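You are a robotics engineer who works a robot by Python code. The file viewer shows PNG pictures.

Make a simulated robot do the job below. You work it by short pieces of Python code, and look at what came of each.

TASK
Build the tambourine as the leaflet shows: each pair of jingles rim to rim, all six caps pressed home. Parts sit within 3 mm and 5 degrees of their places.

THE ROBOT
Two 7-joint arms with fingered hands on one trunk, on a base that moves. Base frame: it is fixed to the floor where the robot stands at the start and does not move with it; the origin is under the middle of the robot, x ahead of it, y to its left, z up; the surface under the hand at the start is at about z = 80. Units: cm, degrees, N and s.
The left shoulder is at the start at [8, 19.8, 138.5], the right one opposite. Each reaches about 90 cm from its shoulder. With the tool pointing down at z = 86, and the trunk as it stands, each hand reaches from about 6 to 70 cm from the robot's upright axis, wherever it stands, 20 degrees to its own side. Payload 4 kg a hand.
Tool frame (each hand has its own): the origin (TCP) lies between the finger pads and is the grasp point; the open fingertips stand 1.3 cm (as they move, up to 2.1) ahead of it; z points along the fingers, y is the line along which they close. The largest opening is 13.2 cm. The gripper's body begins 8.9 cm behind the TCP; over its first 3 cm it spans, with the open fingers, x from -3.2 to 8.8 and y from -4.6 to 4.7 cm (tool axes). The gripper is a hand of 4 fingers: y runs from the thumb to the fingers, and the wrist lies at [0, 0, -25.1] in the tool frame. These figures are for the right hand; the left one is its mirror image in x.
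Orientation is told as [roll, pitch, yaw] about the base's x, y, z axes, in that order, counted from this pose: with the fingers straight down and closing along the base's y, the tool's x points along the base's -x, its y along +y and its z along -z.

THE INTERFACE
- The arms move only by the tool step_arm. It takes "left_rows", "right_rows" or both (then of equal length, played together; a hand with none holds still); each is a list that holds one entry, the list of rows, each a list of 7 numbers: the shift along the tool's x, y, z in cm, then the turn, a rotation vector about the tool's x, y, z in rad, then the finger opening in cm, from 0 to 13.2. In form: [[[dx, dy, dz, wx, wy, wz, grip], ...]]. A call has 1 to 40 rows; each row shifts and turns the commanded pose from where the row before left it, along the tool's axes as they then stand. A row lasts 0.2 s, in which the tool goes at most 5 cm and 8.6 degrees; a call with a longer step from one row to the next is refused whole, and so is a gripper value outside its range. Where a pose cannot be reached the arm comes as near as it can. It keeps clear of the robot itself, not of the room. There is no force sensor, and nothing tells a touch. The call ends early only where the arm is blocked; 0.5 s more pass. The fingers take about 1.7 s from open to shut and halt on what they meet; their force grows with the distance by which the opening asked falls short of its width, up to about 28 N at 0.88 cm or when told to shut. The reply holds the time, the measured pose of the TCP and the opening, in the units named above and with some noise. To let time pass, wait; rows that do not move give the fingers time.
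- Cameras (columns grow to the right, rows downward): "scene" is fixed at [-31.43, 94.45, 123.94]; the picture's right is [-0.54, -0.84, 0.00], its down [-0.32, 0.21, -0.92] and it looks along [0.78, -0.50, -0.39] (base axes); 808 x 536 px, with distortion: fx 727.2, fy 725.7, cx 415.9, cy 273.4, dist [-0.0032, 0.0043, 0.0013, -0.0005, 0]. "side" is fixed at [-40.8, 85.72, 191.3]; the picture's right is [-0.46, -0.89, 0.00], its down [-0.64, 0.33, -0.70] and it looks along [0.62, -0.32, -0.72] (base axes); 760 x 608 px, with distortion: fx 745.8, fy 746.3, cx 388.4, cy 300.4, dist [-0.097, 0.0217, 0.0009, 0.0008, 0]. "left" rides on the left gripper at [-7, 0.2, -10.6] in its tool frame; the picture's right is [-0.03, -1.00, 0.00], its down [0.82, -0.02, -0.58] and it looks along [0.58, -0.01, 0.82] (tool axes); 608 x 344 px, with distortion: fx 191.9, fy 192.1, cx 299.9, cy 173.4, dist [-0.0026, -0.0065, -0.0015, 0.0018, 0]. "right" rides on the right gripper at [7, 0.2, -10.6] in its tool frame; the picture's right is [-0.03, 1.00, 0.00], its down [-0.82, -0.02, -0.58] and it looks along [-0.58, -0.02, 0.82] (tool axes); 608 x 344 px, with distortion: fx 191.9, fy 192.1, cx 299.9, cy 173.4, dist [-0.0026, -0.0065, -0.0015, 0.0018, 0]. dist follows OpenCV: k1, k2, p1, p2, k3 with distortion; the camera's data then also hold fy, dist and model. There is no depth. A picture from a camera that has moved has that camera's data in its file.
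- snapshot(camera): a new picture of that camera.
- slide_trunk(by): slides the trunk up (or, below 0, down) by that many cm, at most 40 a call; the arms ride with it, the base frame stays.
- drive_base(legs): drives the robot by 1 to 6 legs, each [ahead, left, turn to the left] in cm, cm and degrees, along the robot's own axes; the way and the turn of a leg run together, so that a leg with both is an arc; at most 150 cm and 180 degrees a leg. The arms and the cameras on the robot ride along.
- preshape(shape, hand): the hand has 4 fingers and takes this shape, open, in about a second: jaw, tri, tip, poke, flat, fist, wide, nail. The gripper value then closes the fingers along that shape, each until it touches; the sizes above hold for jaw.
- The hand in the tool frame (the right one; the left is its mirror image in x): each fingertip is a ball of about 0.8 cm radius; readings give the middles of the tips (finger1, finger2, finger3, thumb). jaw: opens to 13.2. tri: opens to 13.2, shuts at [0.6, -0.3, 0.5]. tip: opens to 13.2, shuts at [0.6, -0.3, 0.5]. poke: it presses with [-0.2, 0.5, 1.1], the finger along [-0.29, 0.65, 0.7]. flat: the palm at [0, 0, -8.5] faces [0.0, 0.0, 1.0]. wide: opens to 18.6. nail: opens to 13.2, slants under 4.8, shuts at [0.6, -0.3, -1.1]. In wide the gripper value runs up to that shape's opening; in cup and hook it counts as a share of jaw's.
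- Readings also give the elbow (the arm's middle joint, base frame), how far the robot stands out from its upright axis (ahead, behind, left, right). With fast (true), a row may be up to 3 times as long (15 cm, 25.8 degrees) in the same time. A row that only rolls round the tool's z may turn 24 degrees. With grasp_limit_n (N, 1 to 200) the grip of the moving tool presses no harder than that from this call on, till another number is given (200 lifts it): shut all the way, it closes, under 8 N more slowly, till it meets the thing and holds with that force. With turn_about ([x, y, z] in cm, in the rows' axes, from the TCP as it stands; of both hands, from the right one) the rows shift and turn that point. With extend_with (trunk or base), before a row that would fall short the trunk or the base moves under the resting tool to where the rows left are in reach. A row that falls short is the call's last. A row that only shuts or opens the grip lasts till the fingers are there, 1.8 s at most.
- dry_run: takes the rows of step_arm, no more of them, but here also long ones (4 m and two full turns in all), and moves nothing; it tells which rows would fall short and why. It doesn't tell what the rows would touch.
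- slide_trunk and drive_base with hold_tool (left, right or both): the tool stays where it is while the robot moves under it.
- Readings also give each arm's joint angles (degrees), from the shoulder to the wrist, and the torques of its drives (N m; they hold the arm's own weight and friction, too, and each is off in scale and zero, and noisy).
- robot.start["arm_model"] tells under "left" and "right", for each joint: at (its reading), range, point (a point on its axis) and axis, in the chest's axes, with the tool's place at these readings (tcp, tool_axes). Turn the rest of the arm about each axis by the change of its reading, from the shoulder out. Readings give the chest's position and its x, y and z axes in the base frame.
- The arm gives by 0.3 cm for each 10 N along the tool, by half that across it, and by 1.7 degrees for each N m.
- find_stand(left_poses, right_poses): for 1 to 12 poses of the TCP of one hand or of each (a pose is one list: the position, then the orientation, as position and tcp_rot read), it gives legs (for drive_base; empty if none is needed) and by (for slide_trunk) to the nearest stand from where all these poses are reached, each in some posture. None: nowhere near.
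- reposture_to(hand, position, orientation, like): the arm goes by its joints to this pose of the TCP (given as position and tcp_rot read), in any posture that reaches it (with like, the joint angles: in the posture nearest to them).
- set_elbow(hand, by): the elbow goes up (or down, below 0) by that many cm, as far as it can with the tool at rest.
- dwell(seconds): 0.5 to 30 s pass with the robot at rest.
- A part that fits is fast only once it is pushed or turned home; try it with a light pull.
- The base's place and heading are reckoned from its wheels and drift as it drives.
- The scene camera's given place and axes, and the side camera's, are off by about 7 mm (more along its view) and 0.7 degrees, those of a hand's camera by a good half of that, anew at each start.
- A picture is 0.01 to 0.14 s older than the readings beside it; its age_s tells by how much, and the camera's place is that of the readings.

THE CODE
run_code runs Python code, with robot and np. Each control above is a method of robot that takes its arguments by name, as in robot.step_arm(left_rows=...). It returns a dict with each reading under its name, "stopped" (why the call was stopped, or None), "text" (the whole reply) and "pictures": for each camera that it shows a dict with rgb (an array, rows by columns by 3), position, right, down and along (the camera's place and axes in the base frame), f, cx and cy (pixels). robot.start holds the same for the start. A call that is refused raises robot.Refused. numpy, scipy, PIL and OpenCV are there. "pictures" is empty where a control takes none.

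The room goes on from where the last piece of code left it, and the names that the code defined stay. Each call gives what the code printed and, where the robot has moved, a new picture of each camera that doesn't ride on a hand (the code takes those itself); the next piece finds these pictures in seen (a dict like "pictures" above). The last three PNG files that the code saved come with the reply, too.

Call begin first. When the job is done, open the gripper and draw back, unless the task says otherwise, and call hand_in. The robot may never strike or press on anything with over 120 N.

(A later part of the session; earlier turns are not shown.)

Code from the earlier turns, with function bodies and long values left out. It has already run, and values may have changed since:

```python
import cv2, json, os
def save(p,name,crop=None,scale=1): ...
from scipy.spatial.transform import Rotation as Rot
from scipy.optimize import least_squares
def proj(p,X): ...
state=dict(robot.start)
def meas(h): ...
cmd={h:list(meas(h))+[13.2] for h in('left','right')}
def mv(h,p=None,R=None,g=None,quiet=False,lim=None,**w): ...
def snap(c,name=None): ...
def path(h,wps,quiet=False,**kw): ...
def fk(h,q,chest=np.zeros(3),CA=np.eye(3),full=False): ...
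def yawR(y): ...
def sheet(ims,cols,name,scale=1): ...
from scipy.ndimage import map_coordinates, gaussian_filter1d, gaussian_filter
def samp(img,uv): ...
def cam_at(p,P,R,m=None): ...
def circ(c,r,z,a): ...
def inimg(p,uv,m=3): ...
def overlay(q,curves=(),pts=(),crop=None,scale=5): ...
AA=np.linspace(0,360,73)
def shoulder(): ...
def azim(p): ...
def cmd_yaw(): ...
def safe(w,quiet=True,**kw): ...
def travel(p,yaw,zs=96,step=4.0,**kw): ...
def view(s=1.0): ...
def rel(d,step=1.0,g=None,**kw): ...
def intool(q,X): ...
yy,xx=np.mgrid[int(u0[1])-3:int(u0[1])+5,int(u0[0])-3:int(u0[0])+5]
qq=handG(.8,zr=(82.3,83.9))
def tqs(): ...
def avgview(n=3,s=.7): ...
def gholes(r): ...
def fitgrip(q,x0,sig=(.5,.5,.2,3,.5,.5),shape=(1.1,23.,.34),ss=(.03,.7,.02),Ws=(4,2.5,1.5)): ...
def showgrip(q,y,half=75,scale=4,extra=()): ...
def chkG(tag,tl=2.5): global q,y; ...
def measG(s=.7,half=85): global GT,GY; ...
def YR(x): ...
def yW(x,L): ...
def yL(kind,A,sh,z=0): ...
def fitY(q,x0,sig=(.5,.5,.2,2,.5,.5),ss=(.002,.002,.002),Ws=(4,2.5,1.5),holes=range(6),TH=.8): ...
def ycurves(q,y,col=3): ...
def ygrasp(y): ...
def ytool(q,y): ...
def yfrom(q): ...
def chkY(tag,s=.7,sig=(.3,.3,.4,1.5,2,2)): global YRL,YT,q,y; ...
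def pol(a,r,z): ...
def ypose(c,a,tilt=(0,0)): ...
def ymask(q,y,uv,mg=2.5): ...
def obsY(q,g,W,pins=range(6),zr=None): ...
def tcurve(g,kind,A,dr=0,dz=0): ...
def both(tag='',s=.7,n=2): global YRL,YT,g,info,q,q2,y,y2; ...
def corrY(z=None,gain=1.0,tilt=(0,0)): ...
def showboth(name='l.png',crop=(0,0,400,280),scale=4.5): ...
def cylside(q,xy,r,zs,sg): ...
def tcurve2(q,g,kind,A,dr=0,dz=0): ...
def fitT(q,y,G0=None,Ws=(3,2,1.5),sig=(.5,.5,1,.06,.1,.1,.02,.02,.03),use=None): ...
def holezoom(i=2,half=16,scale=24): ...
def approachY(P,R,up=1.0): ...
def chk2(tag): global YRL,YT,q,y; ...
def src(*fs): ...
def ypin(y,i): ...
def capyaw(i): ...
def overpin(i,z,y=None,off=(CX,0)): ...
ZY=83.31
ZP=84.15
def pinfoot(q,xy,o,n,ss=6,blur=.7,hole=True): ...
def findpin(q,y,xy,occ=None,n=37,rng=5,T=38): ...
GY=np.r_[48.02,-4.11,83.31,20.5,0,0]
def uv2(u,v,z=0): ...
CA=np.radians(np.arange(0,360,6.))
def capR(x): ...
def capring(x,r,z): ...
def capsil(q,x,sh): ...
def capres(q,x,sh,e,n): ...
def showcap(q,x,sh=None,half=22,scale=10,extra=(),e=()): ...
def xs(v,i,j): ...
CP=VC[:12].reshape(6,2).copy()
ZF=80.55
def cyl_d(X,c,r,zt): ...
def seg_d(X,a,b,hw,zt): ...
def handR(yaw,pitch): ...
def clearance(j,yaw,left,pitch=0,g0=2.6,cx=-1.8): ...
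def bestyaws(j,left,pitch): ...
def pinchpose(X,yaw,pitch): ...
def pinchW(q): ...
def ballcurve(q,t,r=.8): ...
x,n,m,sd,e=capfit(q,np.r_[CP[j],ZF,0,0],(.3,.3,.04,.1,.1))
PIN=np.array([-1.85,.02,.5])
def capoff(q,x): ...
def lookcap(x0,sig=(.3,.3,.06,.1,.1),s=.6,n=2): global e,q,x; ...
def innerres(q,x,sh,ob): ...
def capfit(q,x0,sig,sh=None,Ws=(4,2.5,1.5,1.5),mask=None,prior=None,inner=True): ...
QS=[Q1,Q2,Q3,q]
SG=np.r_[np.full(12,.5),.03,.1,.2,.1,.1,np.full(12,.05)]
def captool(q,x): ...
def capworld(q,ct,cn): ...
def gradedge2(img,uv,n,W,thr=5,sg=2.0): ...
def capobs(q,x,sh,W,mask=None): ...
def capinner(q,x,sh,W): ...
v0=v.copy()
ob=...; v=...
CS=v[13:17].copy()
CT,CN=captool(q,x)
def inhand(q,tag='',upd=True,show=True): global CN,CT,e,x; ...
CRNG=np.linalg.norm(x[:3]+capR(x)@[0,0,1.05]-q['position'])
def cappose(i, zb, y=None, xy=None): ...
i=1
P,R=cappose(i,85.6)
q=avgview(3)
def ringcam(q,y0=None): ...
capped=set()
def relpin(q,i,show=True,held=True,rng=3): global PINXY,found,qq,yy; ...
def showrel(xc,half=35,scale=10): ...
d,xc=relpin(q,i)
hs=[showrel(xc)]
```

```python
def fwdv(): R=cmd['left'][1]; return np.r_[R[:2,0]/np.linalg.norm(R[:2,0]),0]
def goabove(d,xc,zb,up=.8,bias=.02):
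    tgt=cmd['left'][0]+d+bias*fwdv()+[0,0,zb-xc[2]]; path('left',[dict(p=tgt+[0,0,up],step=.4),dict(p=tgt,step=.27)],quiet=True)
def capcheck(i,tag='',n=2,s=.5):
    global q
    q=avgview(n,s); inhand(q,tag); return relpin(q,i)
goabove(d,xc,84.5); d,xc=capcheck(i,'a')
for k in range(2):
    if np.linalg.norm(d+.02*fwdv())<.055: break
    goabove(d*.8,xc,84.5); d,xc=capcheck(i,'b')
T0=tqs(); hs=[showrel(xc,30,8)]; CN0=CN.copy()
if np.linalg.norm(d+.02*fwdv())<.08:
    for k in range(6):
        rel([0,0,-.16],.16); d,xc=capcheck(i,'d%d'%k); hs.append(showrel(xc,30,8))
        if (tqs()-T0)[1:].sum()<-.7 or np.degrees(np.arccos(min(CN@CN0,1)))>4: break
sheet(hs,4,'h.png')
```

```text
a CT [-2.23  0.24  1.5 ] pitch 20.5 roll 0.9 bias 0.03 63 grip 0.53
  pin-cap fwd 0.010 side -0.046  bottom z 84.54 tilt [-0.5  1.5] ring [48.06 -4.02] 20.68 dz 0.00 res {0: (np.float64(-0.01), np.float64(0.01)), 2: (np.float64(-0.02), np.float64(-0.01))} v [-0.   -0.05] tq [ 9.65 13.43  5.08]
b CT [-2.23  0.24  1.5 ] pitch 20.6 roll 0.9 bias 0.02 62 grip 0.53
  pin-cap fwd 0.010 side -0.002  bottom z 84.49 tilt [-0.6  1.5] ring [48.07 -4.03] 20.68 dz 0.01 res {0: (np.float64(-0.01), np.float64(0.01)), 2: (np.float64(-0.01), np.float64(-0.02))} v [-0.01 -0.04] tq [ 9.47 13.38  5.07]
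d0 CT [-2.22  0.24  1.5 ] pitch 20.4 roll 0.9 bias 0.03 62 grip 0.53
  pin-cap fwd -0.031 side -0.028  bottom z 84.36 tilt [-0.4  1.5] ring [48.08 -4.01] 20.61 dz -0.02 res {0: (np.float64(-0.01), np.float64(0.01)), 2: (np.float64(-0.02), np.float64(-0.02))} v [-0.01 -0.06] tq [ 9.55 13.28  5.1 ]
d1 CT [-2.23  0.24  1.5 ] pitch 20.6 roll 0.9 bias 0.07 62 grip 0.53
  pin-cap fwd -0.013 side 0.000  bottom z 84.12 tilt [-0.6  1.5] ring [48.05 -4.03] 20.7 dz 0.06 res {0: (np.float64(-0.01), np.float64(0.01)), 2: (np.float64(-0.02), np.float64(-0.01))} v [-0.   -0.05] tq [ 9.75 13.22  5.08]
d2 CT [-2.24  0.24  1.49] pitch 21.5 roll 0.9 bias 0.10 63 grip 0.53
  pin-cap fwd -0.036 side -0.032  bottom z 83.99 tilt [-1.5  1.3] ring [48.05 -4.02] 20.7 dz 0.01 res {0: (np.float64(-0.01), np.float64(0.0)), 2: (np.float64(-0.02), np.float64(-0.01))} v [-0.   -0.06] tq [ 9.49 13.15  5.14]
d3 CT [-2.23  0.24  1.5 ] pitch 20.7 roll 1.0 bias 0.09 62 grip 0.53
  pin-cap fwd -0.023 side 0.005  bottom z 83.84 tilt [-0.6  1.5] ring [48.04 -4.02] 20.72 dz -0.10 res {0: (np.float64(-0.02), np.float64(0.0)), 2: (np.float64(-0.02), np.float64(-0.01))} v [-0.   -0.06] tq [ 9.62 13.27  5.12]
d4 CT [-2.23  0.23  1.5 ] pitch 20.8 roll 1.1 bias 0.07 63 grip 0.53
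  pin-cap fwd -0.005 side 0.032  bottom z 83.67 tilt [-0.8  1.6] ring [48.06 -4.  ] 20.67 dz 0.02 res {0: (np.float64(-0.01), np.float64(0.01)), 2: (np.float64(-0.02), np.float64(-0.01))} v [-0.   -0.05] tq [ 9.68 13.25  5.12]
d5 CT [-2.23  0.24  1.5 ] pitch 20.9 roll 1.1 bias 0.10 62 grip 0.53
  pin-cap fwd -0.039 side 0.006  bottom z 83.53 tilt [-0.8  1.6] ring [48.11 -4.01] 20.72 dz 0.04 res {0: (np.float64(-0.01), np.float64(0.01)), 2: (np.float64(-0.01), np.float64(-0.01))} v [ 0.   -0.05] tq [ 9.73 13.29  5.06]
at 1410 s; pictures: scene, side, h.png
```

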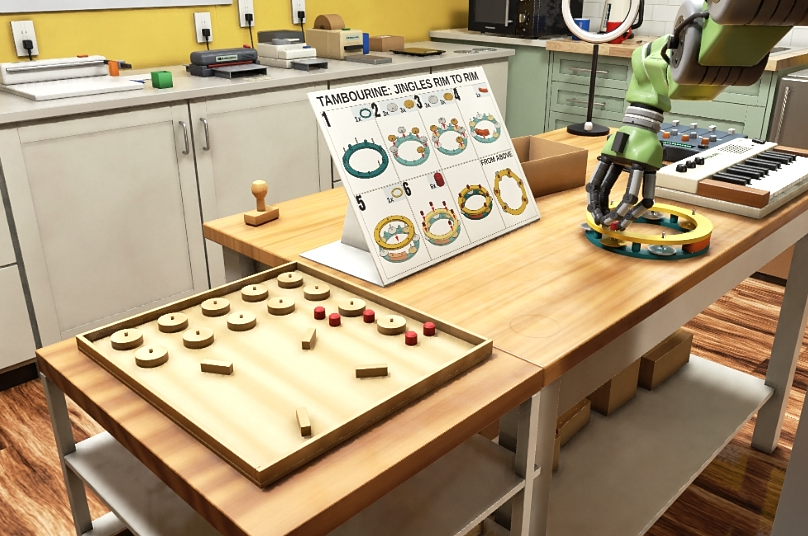

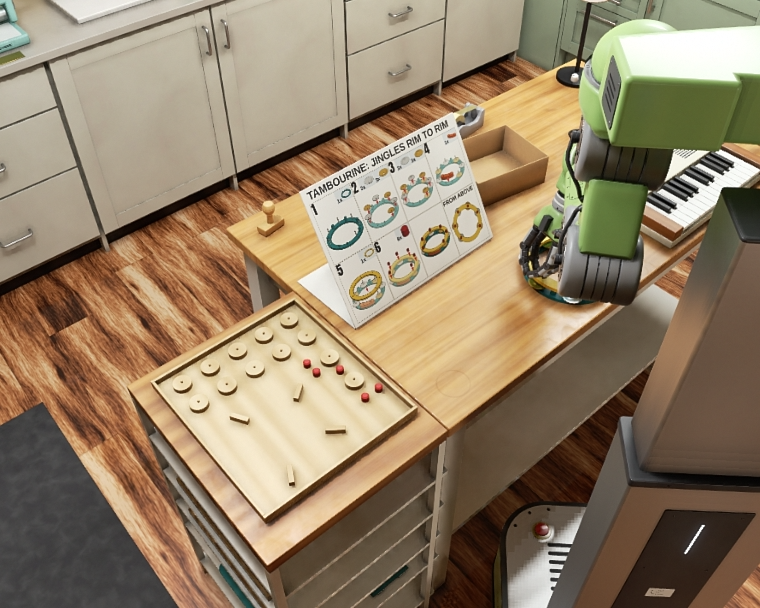

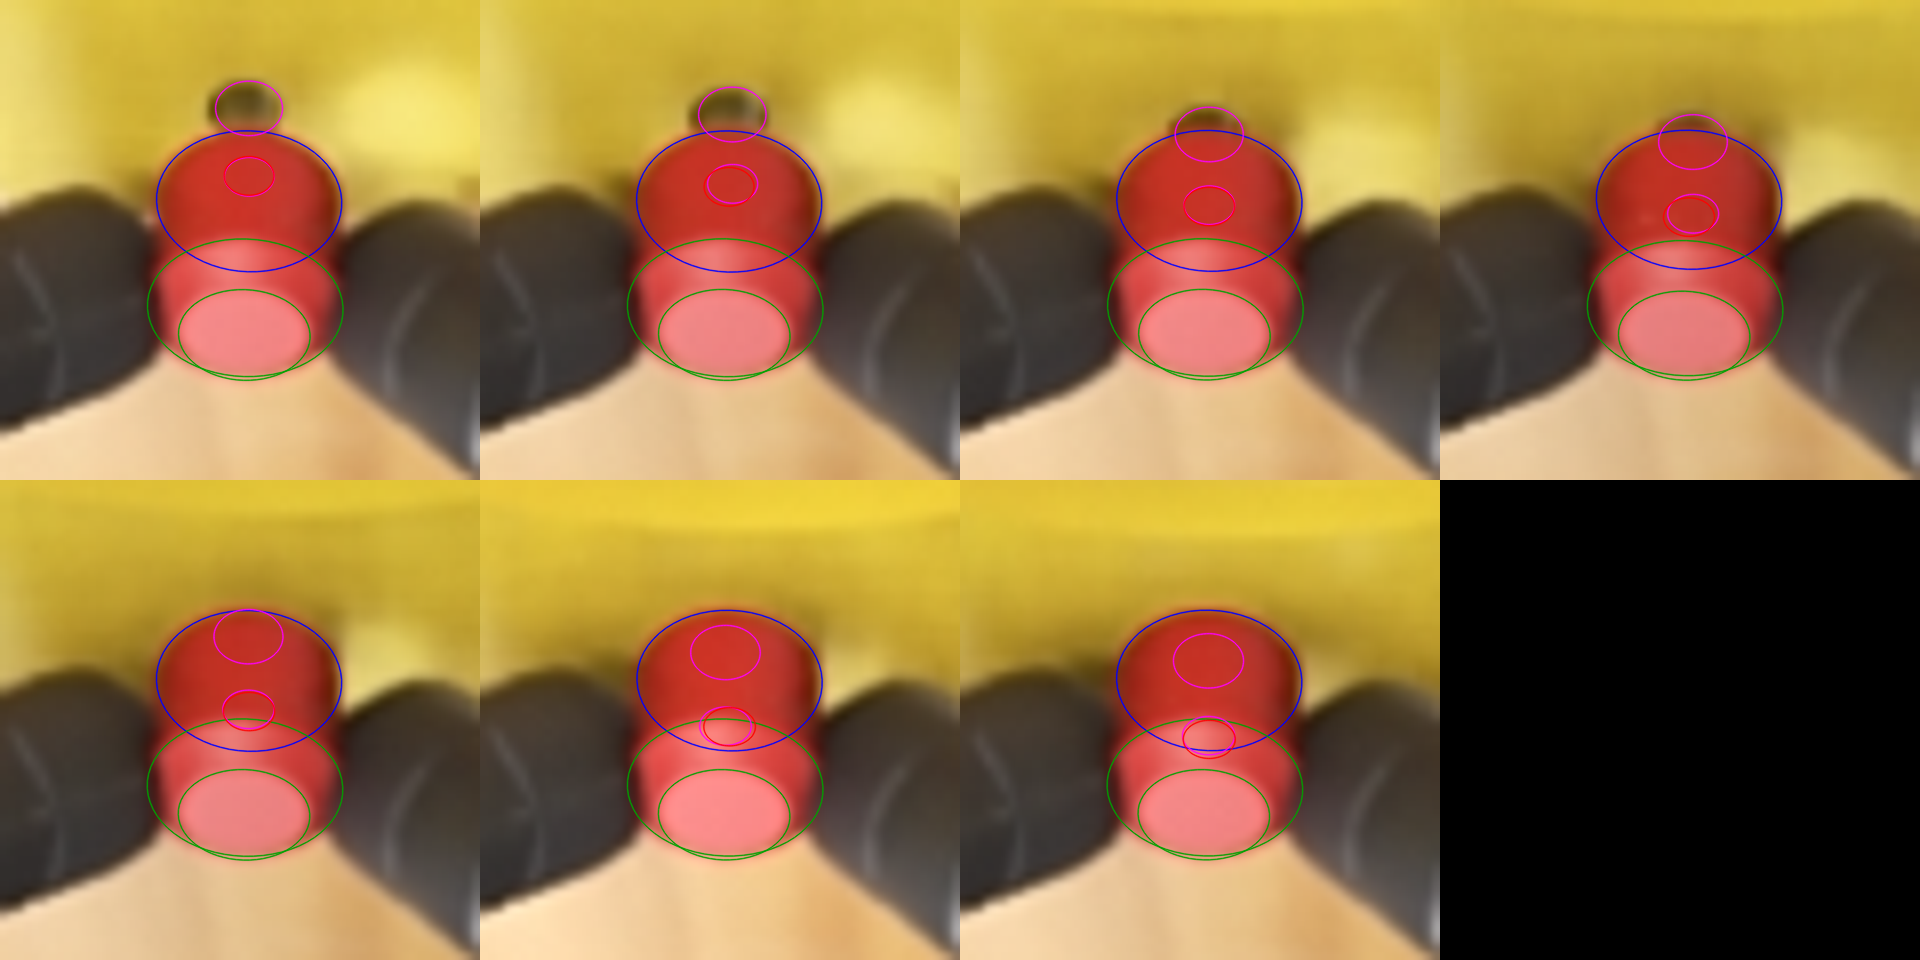

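```python
T0=tqs()
for k in range(5):
    rel([0,0,-.08],.16); d,xc=capcheck(i,'e%d'%k); print('   dT',(tqs()-T0).round(2))
    if (tqs()-T0)[1:].sum()<-1.2: break
save(showrel(xc,40,10),'h.png')
```

```text
e0 CT [-2.23  0.24  1.5 ] pitch 20.7 roll 1.1 bias 0.06 62 grip 0.53
  pin-cap fwd 0.023 side 0.013  bottom z 83.45 tilt [-0.7  1.7] ring [48.03 -3.96] 20.64 dz 0.03 res {0: (np.float64(-0.02), np.float64(0.01)), 2: (np.float64(-0.02), np.float64(-0.01))} v [-0.   -0.06] tq [ 9.93 13.25  4.99]
   dT [ 0.2  -0.04 -0.07]
e1 CT [-2.23  0.24  1.5 ] pitch 20.7 roll 1.1 bias 0.07 62 grip 0.53
  pin-cap fwd -0.013 side -0.016  bottom z 83.40 tilt [-0.7  1.6] ring [48.04 -3.96] 20.71 dz 0.03 res {0: (np.float64(-0.02), np.float64(0.0)), 2: (np.float64(-0.01), np.float64(-0.0))} v [ 0.   -0.05] tq [ 9.72 13.24  5.06]
   dT [-0.01 -0.05  0.  ]
e2 CT [-2.23  0.24  1.5 ] pitch 20.6 roll 1.1 bias 0.07 62 grip 0.53
  pin-cap fwd 0.007 side 0.013  bottom z 83.35 tilt [-0.6  1.6] ring [47.96 -4.08] 20.72 dz -0.01 res {0: (np.float64(-0.02), np.float64(0.01)), 2: (np.float64(-0.01), np.float64(-0.01))} v [ 0.01 -0.05] tq [ 9.67 13.17  4.97]
   dT [-0.06 -0.12 -0.09]
e3 CT [-2.23  0.23  1.49] pitch 20.8 roll 0.6 bias 0.09 63 grip 0.54
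  pin-cap fwd -0.010 side -0.021  bottom z 83.31 tilt [-0.8  1. ] ring [47.95 -4.09] 20.67 dz -0.02 res {0: (np.float64(-0.01), np.float64(0.01)), 2: (np.float64(-0.01), np.float64(-0.01))} v [-0.   -0.05] tq [ 8.33 12.15  4.69]
   dT [-1.4  -1.14 -0.37]
at 1414 s; pictures: scene, side, h.png
```

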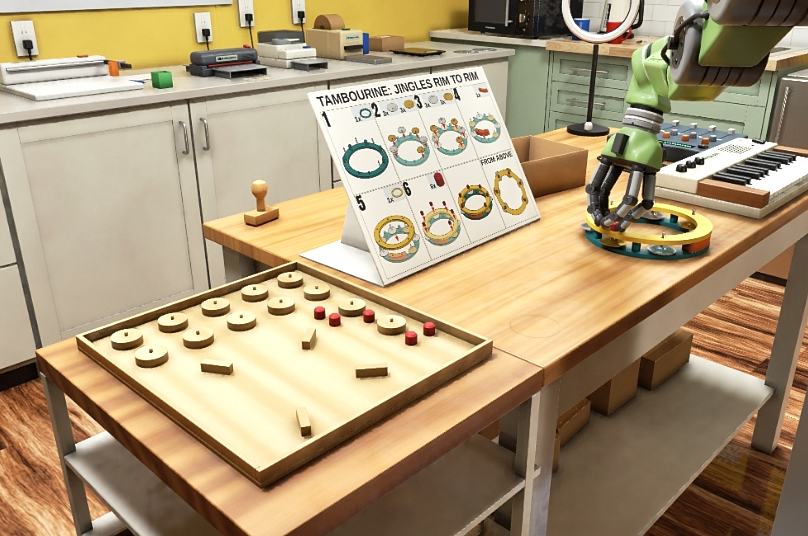

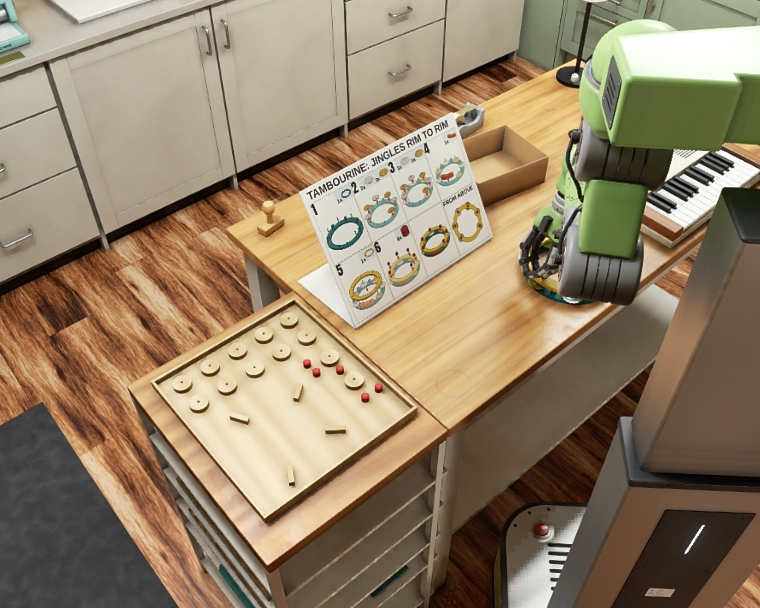

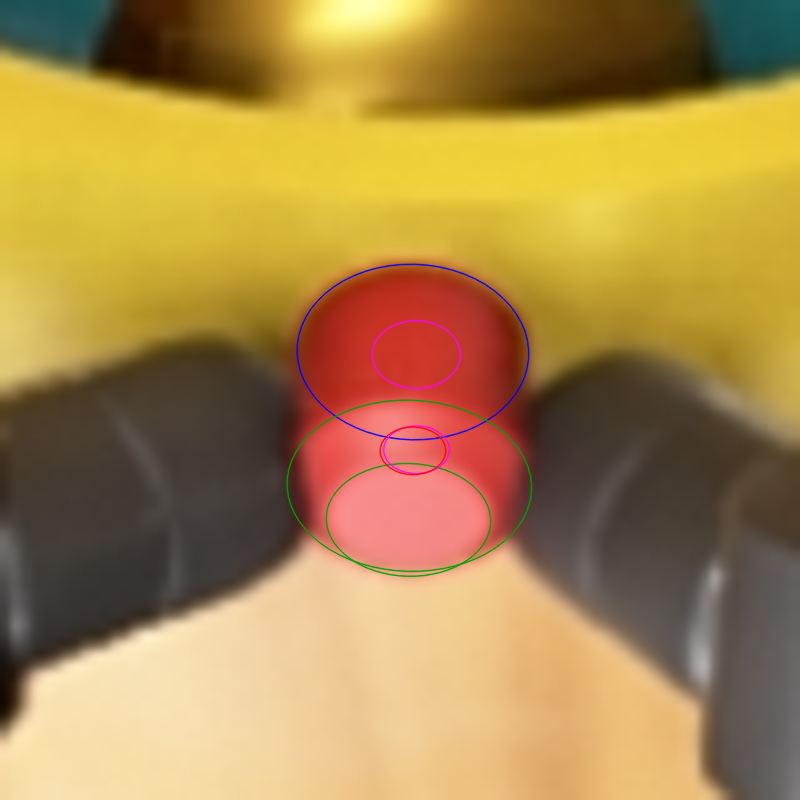

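```python
rel([0,0,.06],.1); path('left',[dict(g=2.0,n=3),dict(g=3.0,n=2)],quiet=True); rel([0,0,1.5],.5)
capped.add(i); GY[:2]=[48.03,-4.04]; GY[3]=20.65
def seated(q,i,show=True,sigz=.15):
    global qq,yy,xs_,e
    qq,yy,inf=ringcam(q); x0=np.r_[ypin(yy,i)[:2],ZY,0,0]
    xs_,n,m,sd,e=capfit(qq,x0,(.15,.15,sigz,3,3),prior=lambda v:[(np.linalg.norm(v[:2]-yy[:2])-9.155)/.02])
    if show: print('  cap',i,'bottom',xs_[:3],'tilt',xs_[3:].round(1),'n',n,'a %.2f'%(np.degrees(np.arctan2(*(xs_[:2]-yy[:2])[::-1]))-(125-50*i)),'ring',yy[:2],'dz %.2f'%inf[0])
    return xs_
q=avgview(2); seated(q,i); hs=[showcap(qq,xs_,half=40,scale=8,e=e)]
ZT=ZY+CS[1]
def presspose(i,gap,xy=None):
    R=yawR(capyaw(i)); return np.r_[ypin(GY,i)[:2] if xy is None else xy,ZT+.92+gap]-R@PIN,R
P,R=presspose(i,1.2); safe([dict(p=cmd['left'][0]+[0,0,1.5],step=1),dict(p=P+[0,0,1],R=R,step=1.5,ang=5)]); mv('left',g=0,lim=200,quiet=True); path('left',[dict(p=P,step=.4)],quiet=True)
q=avgview(2); seated(q,i); print(q['tips'],pinchW(qq)); hs.append(showcap(qq,xs_,half=40,scale=8,e=e,extra=[(ballcurve(qq,t),3) for t in q['tips']]))
sheet(hs,2,'h.png'); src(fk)
```

```text
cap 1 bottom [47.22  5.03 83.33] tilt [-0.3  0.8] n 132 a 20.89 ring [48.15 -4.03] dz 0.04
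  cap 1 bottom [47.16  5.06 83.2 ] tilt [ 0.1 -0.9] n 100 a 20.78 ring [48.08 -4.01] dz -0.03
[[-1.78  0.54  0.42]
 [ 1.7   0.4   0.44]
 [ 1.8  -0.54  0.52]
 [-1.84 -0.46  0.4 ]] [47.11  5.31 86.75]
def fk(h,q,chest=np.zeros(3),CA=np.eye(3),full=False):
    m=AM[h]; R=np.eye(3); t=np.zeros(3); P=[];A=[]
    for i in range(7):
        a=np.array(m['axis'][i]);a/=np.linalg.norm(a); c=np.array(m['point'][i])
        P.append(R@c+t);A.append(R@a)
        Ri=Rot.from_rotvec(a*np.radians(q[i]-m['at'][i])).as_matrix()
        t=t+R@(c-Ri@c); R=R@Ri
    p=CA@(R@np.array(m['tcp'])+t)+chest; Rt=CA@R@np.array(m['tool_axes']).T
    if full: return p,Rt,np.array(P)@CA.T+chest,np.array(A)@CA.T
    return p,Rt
at 1424 s; pictures: scene, side, h.png
```

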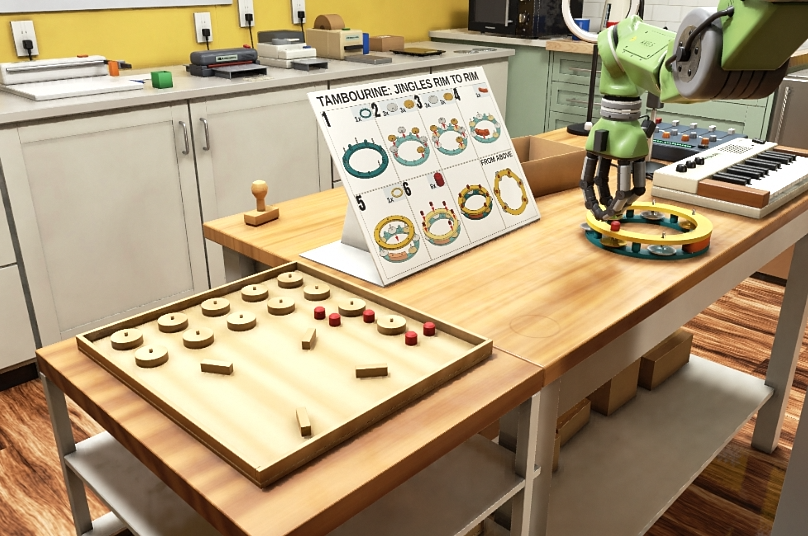

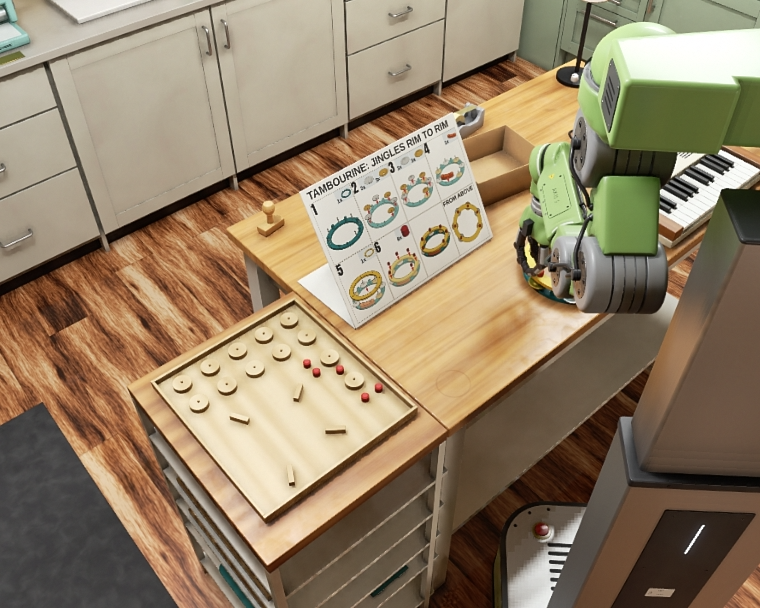

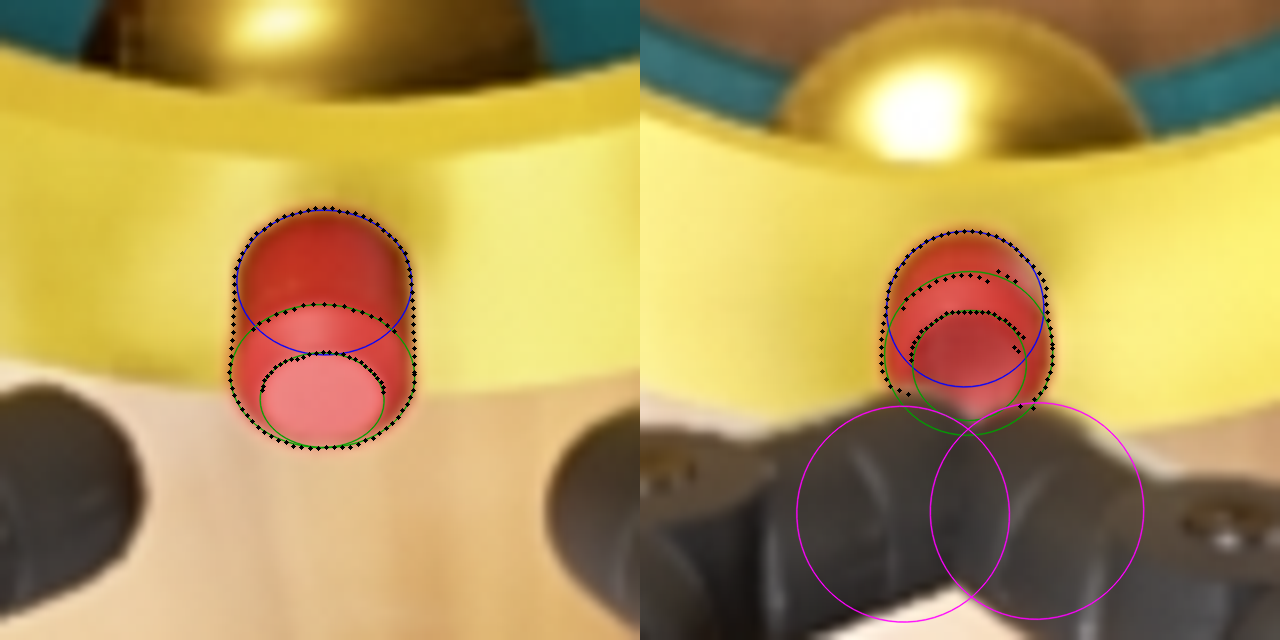

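```python
print([k for k in state.keys() if 'chest' in k or 'joint' in k])
def chestpose():
    ks=[k for k in state if k.startswith('chest')]; return ks
def jac():
    qj=np.array(state['left_joint angles']) if 'left_joint angles' in state else np.array(state[[k for k in state if k.startswith('left_joint') and 'torq' not in k][0]])
    p,Rt,Pj,Aj=fk('left',qj,full=True); Pm,Rm=meas('left'); Q=Rm@Rt.T; tip=p+Rt@np.array([-1.85,0,1.3])
    return (np.cross(Aj,(tip-Pj)/100))@Q.T
def tq7(): return np.array(state['left_joint torques'])
def force(t0): return -np.linalg.lstsq(jac(),tq7()-t0,rcond=None)[0]
def presscap(i,Fmax=25,step=.15,maxn=14,verbose=True):
    global q
    d=np.r_[ypin(np.r_[yy[:2],ZY,np.degrees(np.arctan2(*(xs_[:2]-yy[:2])[::-1]))-(125-50*i),0,0],i)[:2],ZT+.92+.25]-pinchW(qq)
    tgt=cmd['left'][0]+d; path('left',[dict(p=tgt+[0,0,.7],step=.4),dict(p=tgt,step=.3)],quiet=True); q=view(.5); t0=tq7(); z0=cmd['left'][0][2]
    q2_,y_,inf=ringcam(q); print('  tips over cap: off',(pinchW(q2_)-np.r_[ypin(np.r_[y_[:2],ZY,GY[3],0,0],i)[:2],ZT+.92]).round(2))
    for k in range(maxn):
        rel([0,0,-step],step); q=view(.5); F=force(t0)
        if verbose: print('   down %.2f'%(z0-cmd['left'][0][2]),'lag',(q['base'][0]-cmd['left'][0]).round(2),'F',F.round(1),'tips',q['tips'][[0,3]].round(2).tolist())
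        if F[2]>Fmax or np.linalg.norm(F[:2])>12: break
    return F
F=presscap(i); save(q,'l.png',crop=(200,40,400,200),scale=5)
```

```text
['left_joint angles', 'left_joint torques', 'right_joint angles', 'right_joint torques', 'chest position', 'chest axes', "right joints allow a turn about the tool's z of", "left joints allow a turn about the tool's z of"]
  tips over cap: off [-0.03 -0.11  0.22]
   down 0.15 lag [-0.13  0.09 -0.05] F [ 1.2 -0.4  0.3] tips [[-1.78, 0.54, 0.42], [-1.84, -0.46, 0.4]]
   down 0.30 lag [-0.09  0.12  0.08] F [ 1.  -0.6  2.2] tips [[-1.78, 0.54, 0.42], [-1.84, -0.46, 0.4]]
   down 0.45 lag [-0.07  0.09  0.15] F [0.6 0.3 5.2] tips [[-1.78, 0.54, 0.42], [-1.84, -0.46, 0.4]]
   down 0.60 lag [0.   0.08 0.25] F [ 2.3 -0.9  7.1] tips [[-1.81, 0.38, 0.47], [-1.84, -0.46, 0.4]]
   down 0.75 lag [0.01 0.08 0.39] F [2.5 0.3 9.6] tips [[-1.81, 0.38, 0.47], [-1.72, -0.45, 0.41]]
   down 0.90 lag [0.03 0.06 0.53] F [ 2.8  0.9 11.4] tips [[-1.79, 0.42, 0.42], [-1.72, -0.45, 0.41]]
   down 1.05 lag [0.15 0.02 0.66] F [ 0.9  2.  15.1] tips [[-1.76, 0.34, 0.42], [-1.69, -0.61, 0.49]]
   down 1.20 lag [0.1  0.05 0.83] F [ 0.4  2.3 16.3] tips [[-1.76, 0.34, 0.42], [-1.76, -0.62, 0.46]]
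   down 1.35 lag [0.18 0.07 0.97] F [ 0.1  2.6 18.5] tips [[-1.76, 0.34, 0.42], [-1.76, -0.62, 0.46]]
   down 1.50 lag [0.14 0.09 1.06] F [ 1.1  2.1 20.3] tips [[-1.79, 0.34, 0.4], [-1.8, -0.67, 0.46]]
   down 1.65 lag [0.16 0.07 1.19] F [ 2.4  3.7 21.2] tips [[-1.79, 0.34, 0.4], [-1.74, -0.83, 0.5]]
   down 1.80 lag [0.26 0.13 1.43] F [ 0.8  3.4 26. ] tips [[-1.83, 0.26, 0.39], [-1.8, -0.82, 0.52]]
at 1438 s; pictures: scene, side, l.png
```

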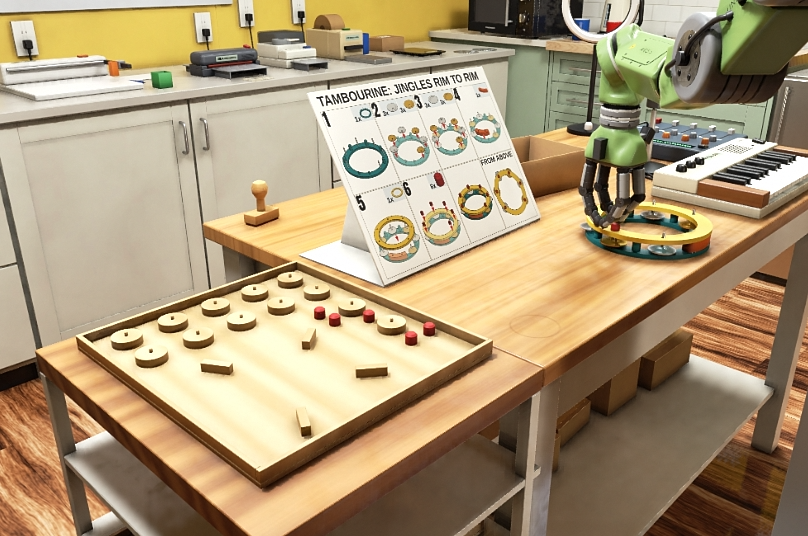

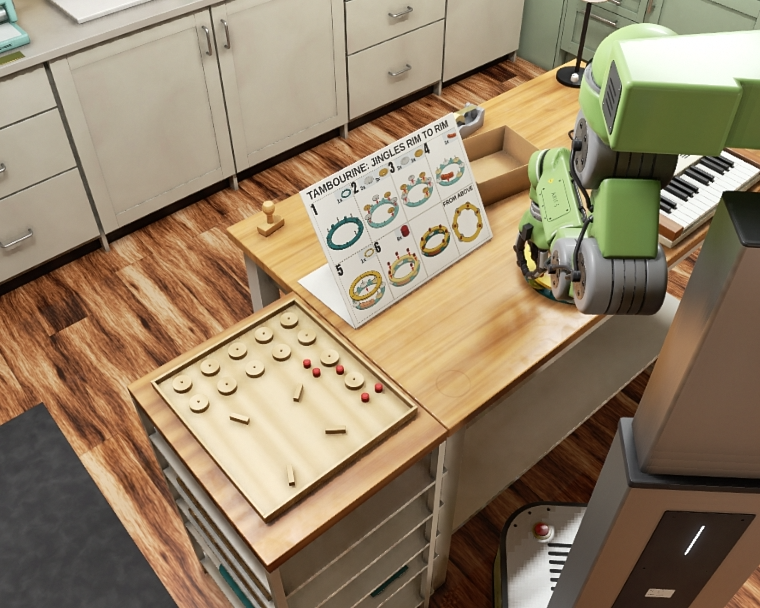

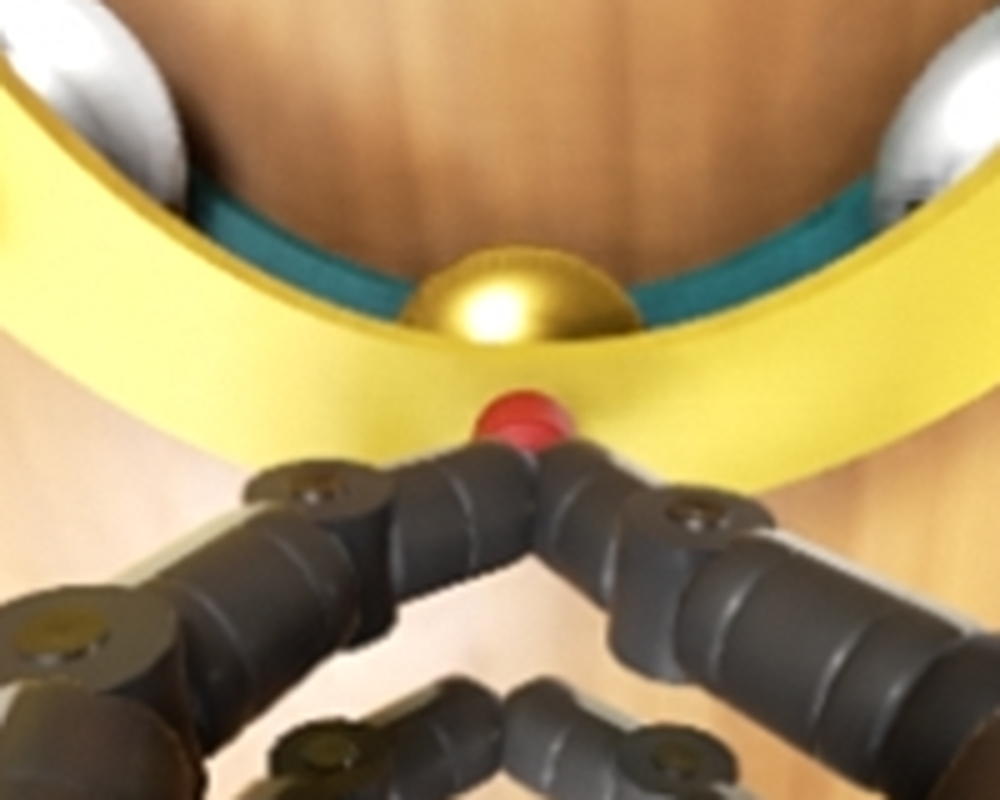

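```python
def unpress(): rel([0,0,1.8],.3); rel([0,0,1.5],.6)
def pulltest(i,lift=.3):
    global q
    P,R=pinchpose(np.r_[ypin(GY,i)[:2],ZY+1.12+1.4],capyaw(i),20); safe([dict(p=cmd['left'][0]+[0,0,.3],g=3.0,n=3),dict(p=P+[0,0,1],R=R,step=1.5,ang=5),dict(p=P,step=.4)])
    q=avgview(2); seated(q,i); d=np.r_[xs_[:2],ZY+1.08]-pinchW(qq)
    # use the ring for the radial place of the cap
    r=xs_[:2]-yy[:2]; d[:2]=yy[:2]+r/np.linalg.norm(r)*9.155-pinchW(qq)[:2]
    path('left',[dict(p=cmd['left'][0]+d+[0,0,1.0],step=.4),dict(p=cmd['left'][0]+d,step=.3)],quiet=True)
    mv('left',g=0,lim=6,quiet=True); qa=avgview(2); t0=tq7(); rel([0,0,lift],.15); qb=avgview(2); F=force(t0); sc=snap('scene')
    ya=fitY(qa,GY,sig=(.3,.3,.3,.01,2,2),holes=[])[0]; yb=fitY(qb,GY,sig=(.3,.3,.3,.01,2,2),holes=[])[0]
    za,zb=[intool(q_,ypin(y_,i))@(q_['base'][1].T@[0,0,1.]) for q_,y_ in((qa,ya),(qb,yb))]
    print('  hand rose %.2f; ring at the pin fell back from the hand by %.2f; ring tilt'%(qb['base'][0][2]-qa['base'][0][2],za-zb),ya[4:6].round(2),yb[4:6].round(2),'F',F.round(1))
    rel([0,0,-lift+.03],.15); path('left',[dict(g=2.0,n=3),dict(g=3.0,n=2)],quiet=True); rel([0,0,1.5],.5)
    return qa,qb,za-zb
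unpress(); qa,qb,slip=pulltest(i); q=avgview(2); seated(q,i)
sheet([overlay(a,[],crop=(200,50,400,170),scale=4.5) for a in(qa,qb,q)],2,'h.png')
```

```text
cap 1 bottom [47.12  5.01 83.39] tilt [-0.9  0.8] n 132 a 20.80 ring [48.04 -4.06] dz -0.01
  hand rose 0.22; ring at the pin fell back from the hand by 0.08; ring tilt [-0.39 -0.05] [-0.07 -0.15] F [ 0.8 -0.6 -2.7]
  cap 1 bottom [47.16  5.03 83.39] tilt [-0.6  0.9] n 132 a 20.77 ring [48.07 -4.05] dz -0.06
at 1455 s; pictures: scene, side, h.png
```

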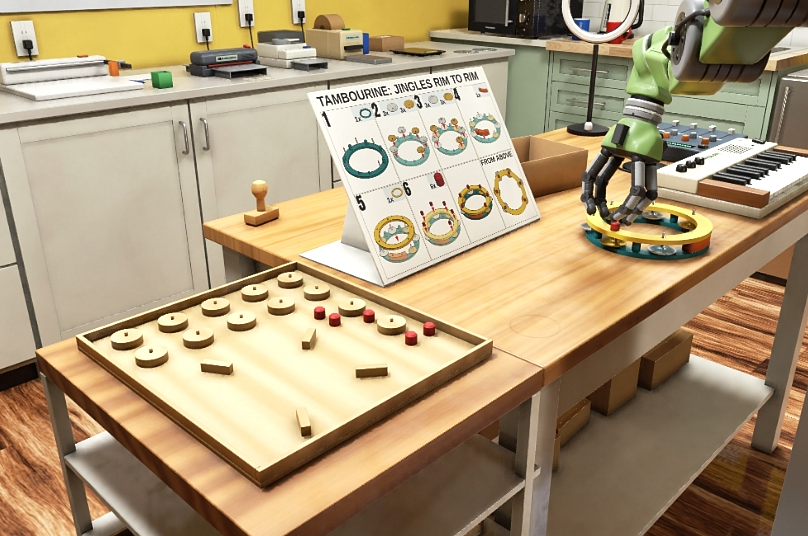

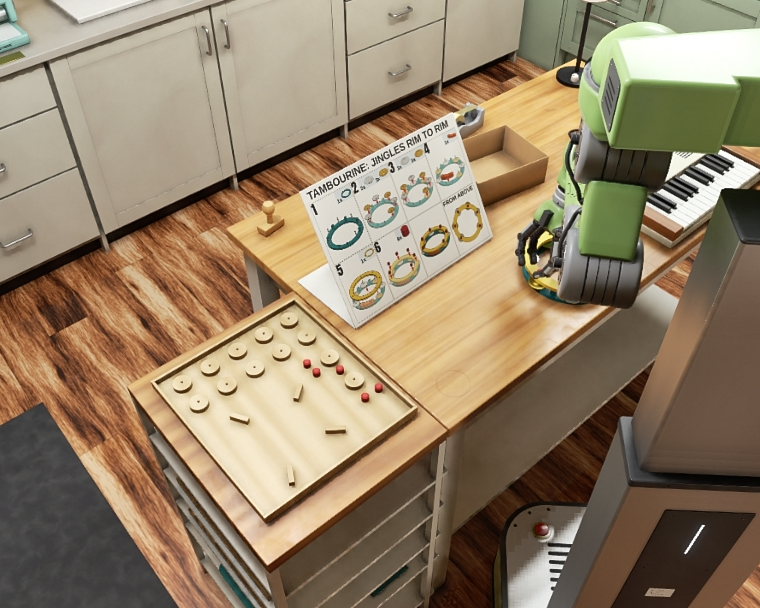

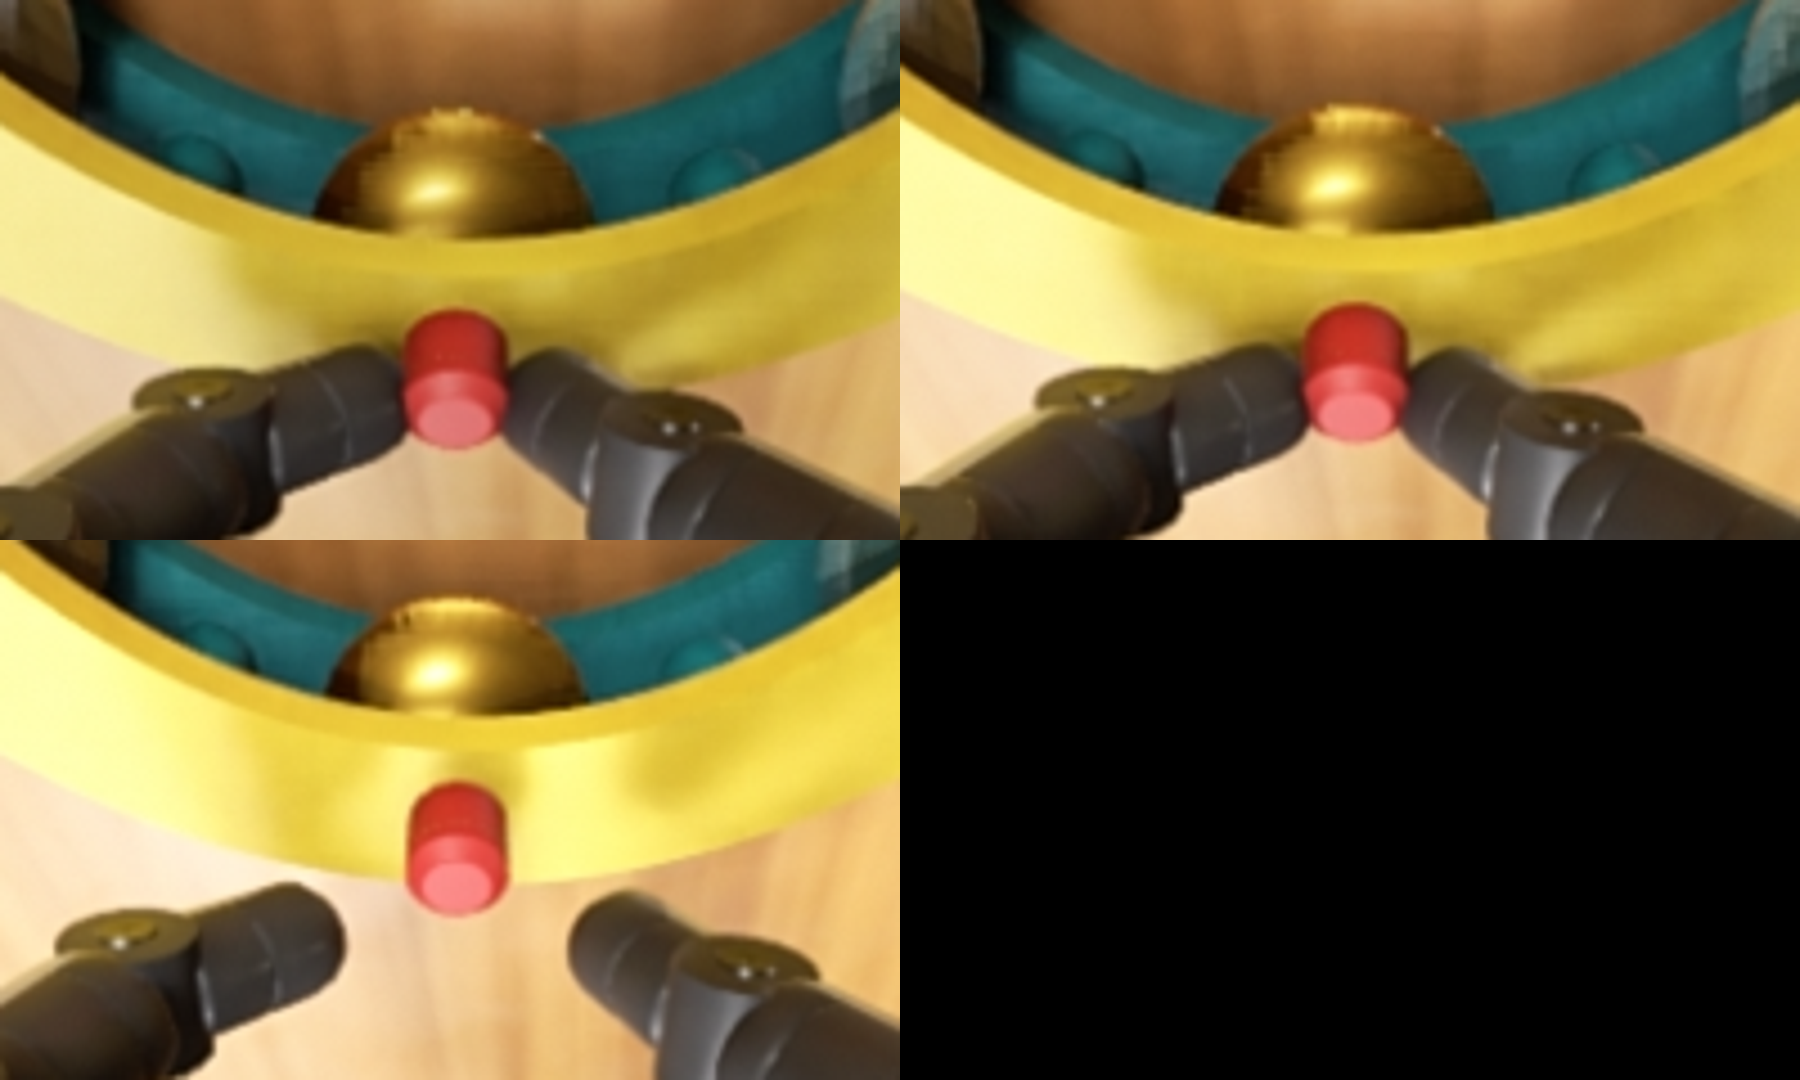

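```python
def capgap(q,i):
    y=fitY(q,GY,sig=(.3,.3,.3,.01,2,2),holes=[])[0]; P,R=q['base']; Rq=Rot.from_rotvec(np.radians([y[4],y[5],0])).as_matrix().T
    P2=np.r_[y[:2],ZY]+Rq@(P-y[:3]); R2=Rq@R; q_=cam_at(q,P2,R2); q_['base']=(P2,R2); y[2]=ZY; y[4:6]=0
    xx,n,m,sd,e=capfit(q_,np.r_[ypin(y,i)[:2],ZY,0,0],(.15,.15,.4,1,1),prior=lambda v:[(np.linalg.norm(v[:2]-y[:2])-9.13)/.003]); return round(xx[2]-ZY,3)
print('gap before/during pull',capgap(qa,1),capgap(qb,1))
left=[0,1,2,3,4]
def tohover(j,yaw,pitch):
    global q,x,e
    P,R=pinchpose(np.r_[CP[j],ZF+1.05+2.2],yaw,pitch); wr=P+R@np.array([0,0,-25.1]); print('wrist r',np.linalg.norm(wr[:2]-shoulder()).round(1),'az',round(azim(wr),1),'clear',round(clearance(j,yaw,left,pitch),2))
    if cmd['left'][0][1]<30:
        safe([dict(p=cmd['left'][0]+[0,0,3],step=1.5),dict(p=np.r_[(cmd['left'][0][:2]+GY[:2])/2,94],R=yawR(capyaw(lastpin)),step=2.5,ang=6)]); CY[0]=capyaw(lastpin)
        mid=np.r_[(wr[:2]+P[:2])/2,93]; r=np.linalg.norm(mid[:2]-shoulder())
        if r<36: mid[:2]=shoulder()+(mid[:2]-shoulder())*36/r
        travel(mid,yaw)
    safe([dict(p=P+[0,0,3],R=R,g=2.6,step=2,ang=6),dict(p=P,step=1)])
    x=np.r_[CP[j],ZF,0,0]; return lookcap(x,sig=(.3,.3,.04,.1,.1))
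CY=[0]; lastpin=1
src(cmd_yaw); print(bestyaws(4,left,20))
o,d=tohover(4,-30,20); save(showcap(q,x,half=60,scale=7,e=e,extra=[(ballcurve(q,t),3) for t in q['tips']]),'h.png')
```

```text
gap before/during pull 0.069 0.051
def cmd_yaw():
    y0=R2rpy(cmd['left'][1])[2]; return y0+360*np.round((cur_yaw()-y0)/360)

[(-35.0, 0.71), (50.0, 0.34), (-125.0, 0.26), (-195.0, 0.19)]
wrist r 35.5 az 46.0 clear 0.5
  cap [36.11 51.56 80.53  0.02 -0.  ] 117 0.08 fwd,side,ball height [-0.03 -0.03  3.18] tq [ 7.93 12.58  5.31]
at 1464 s; pictures: scene, side, h.png
```

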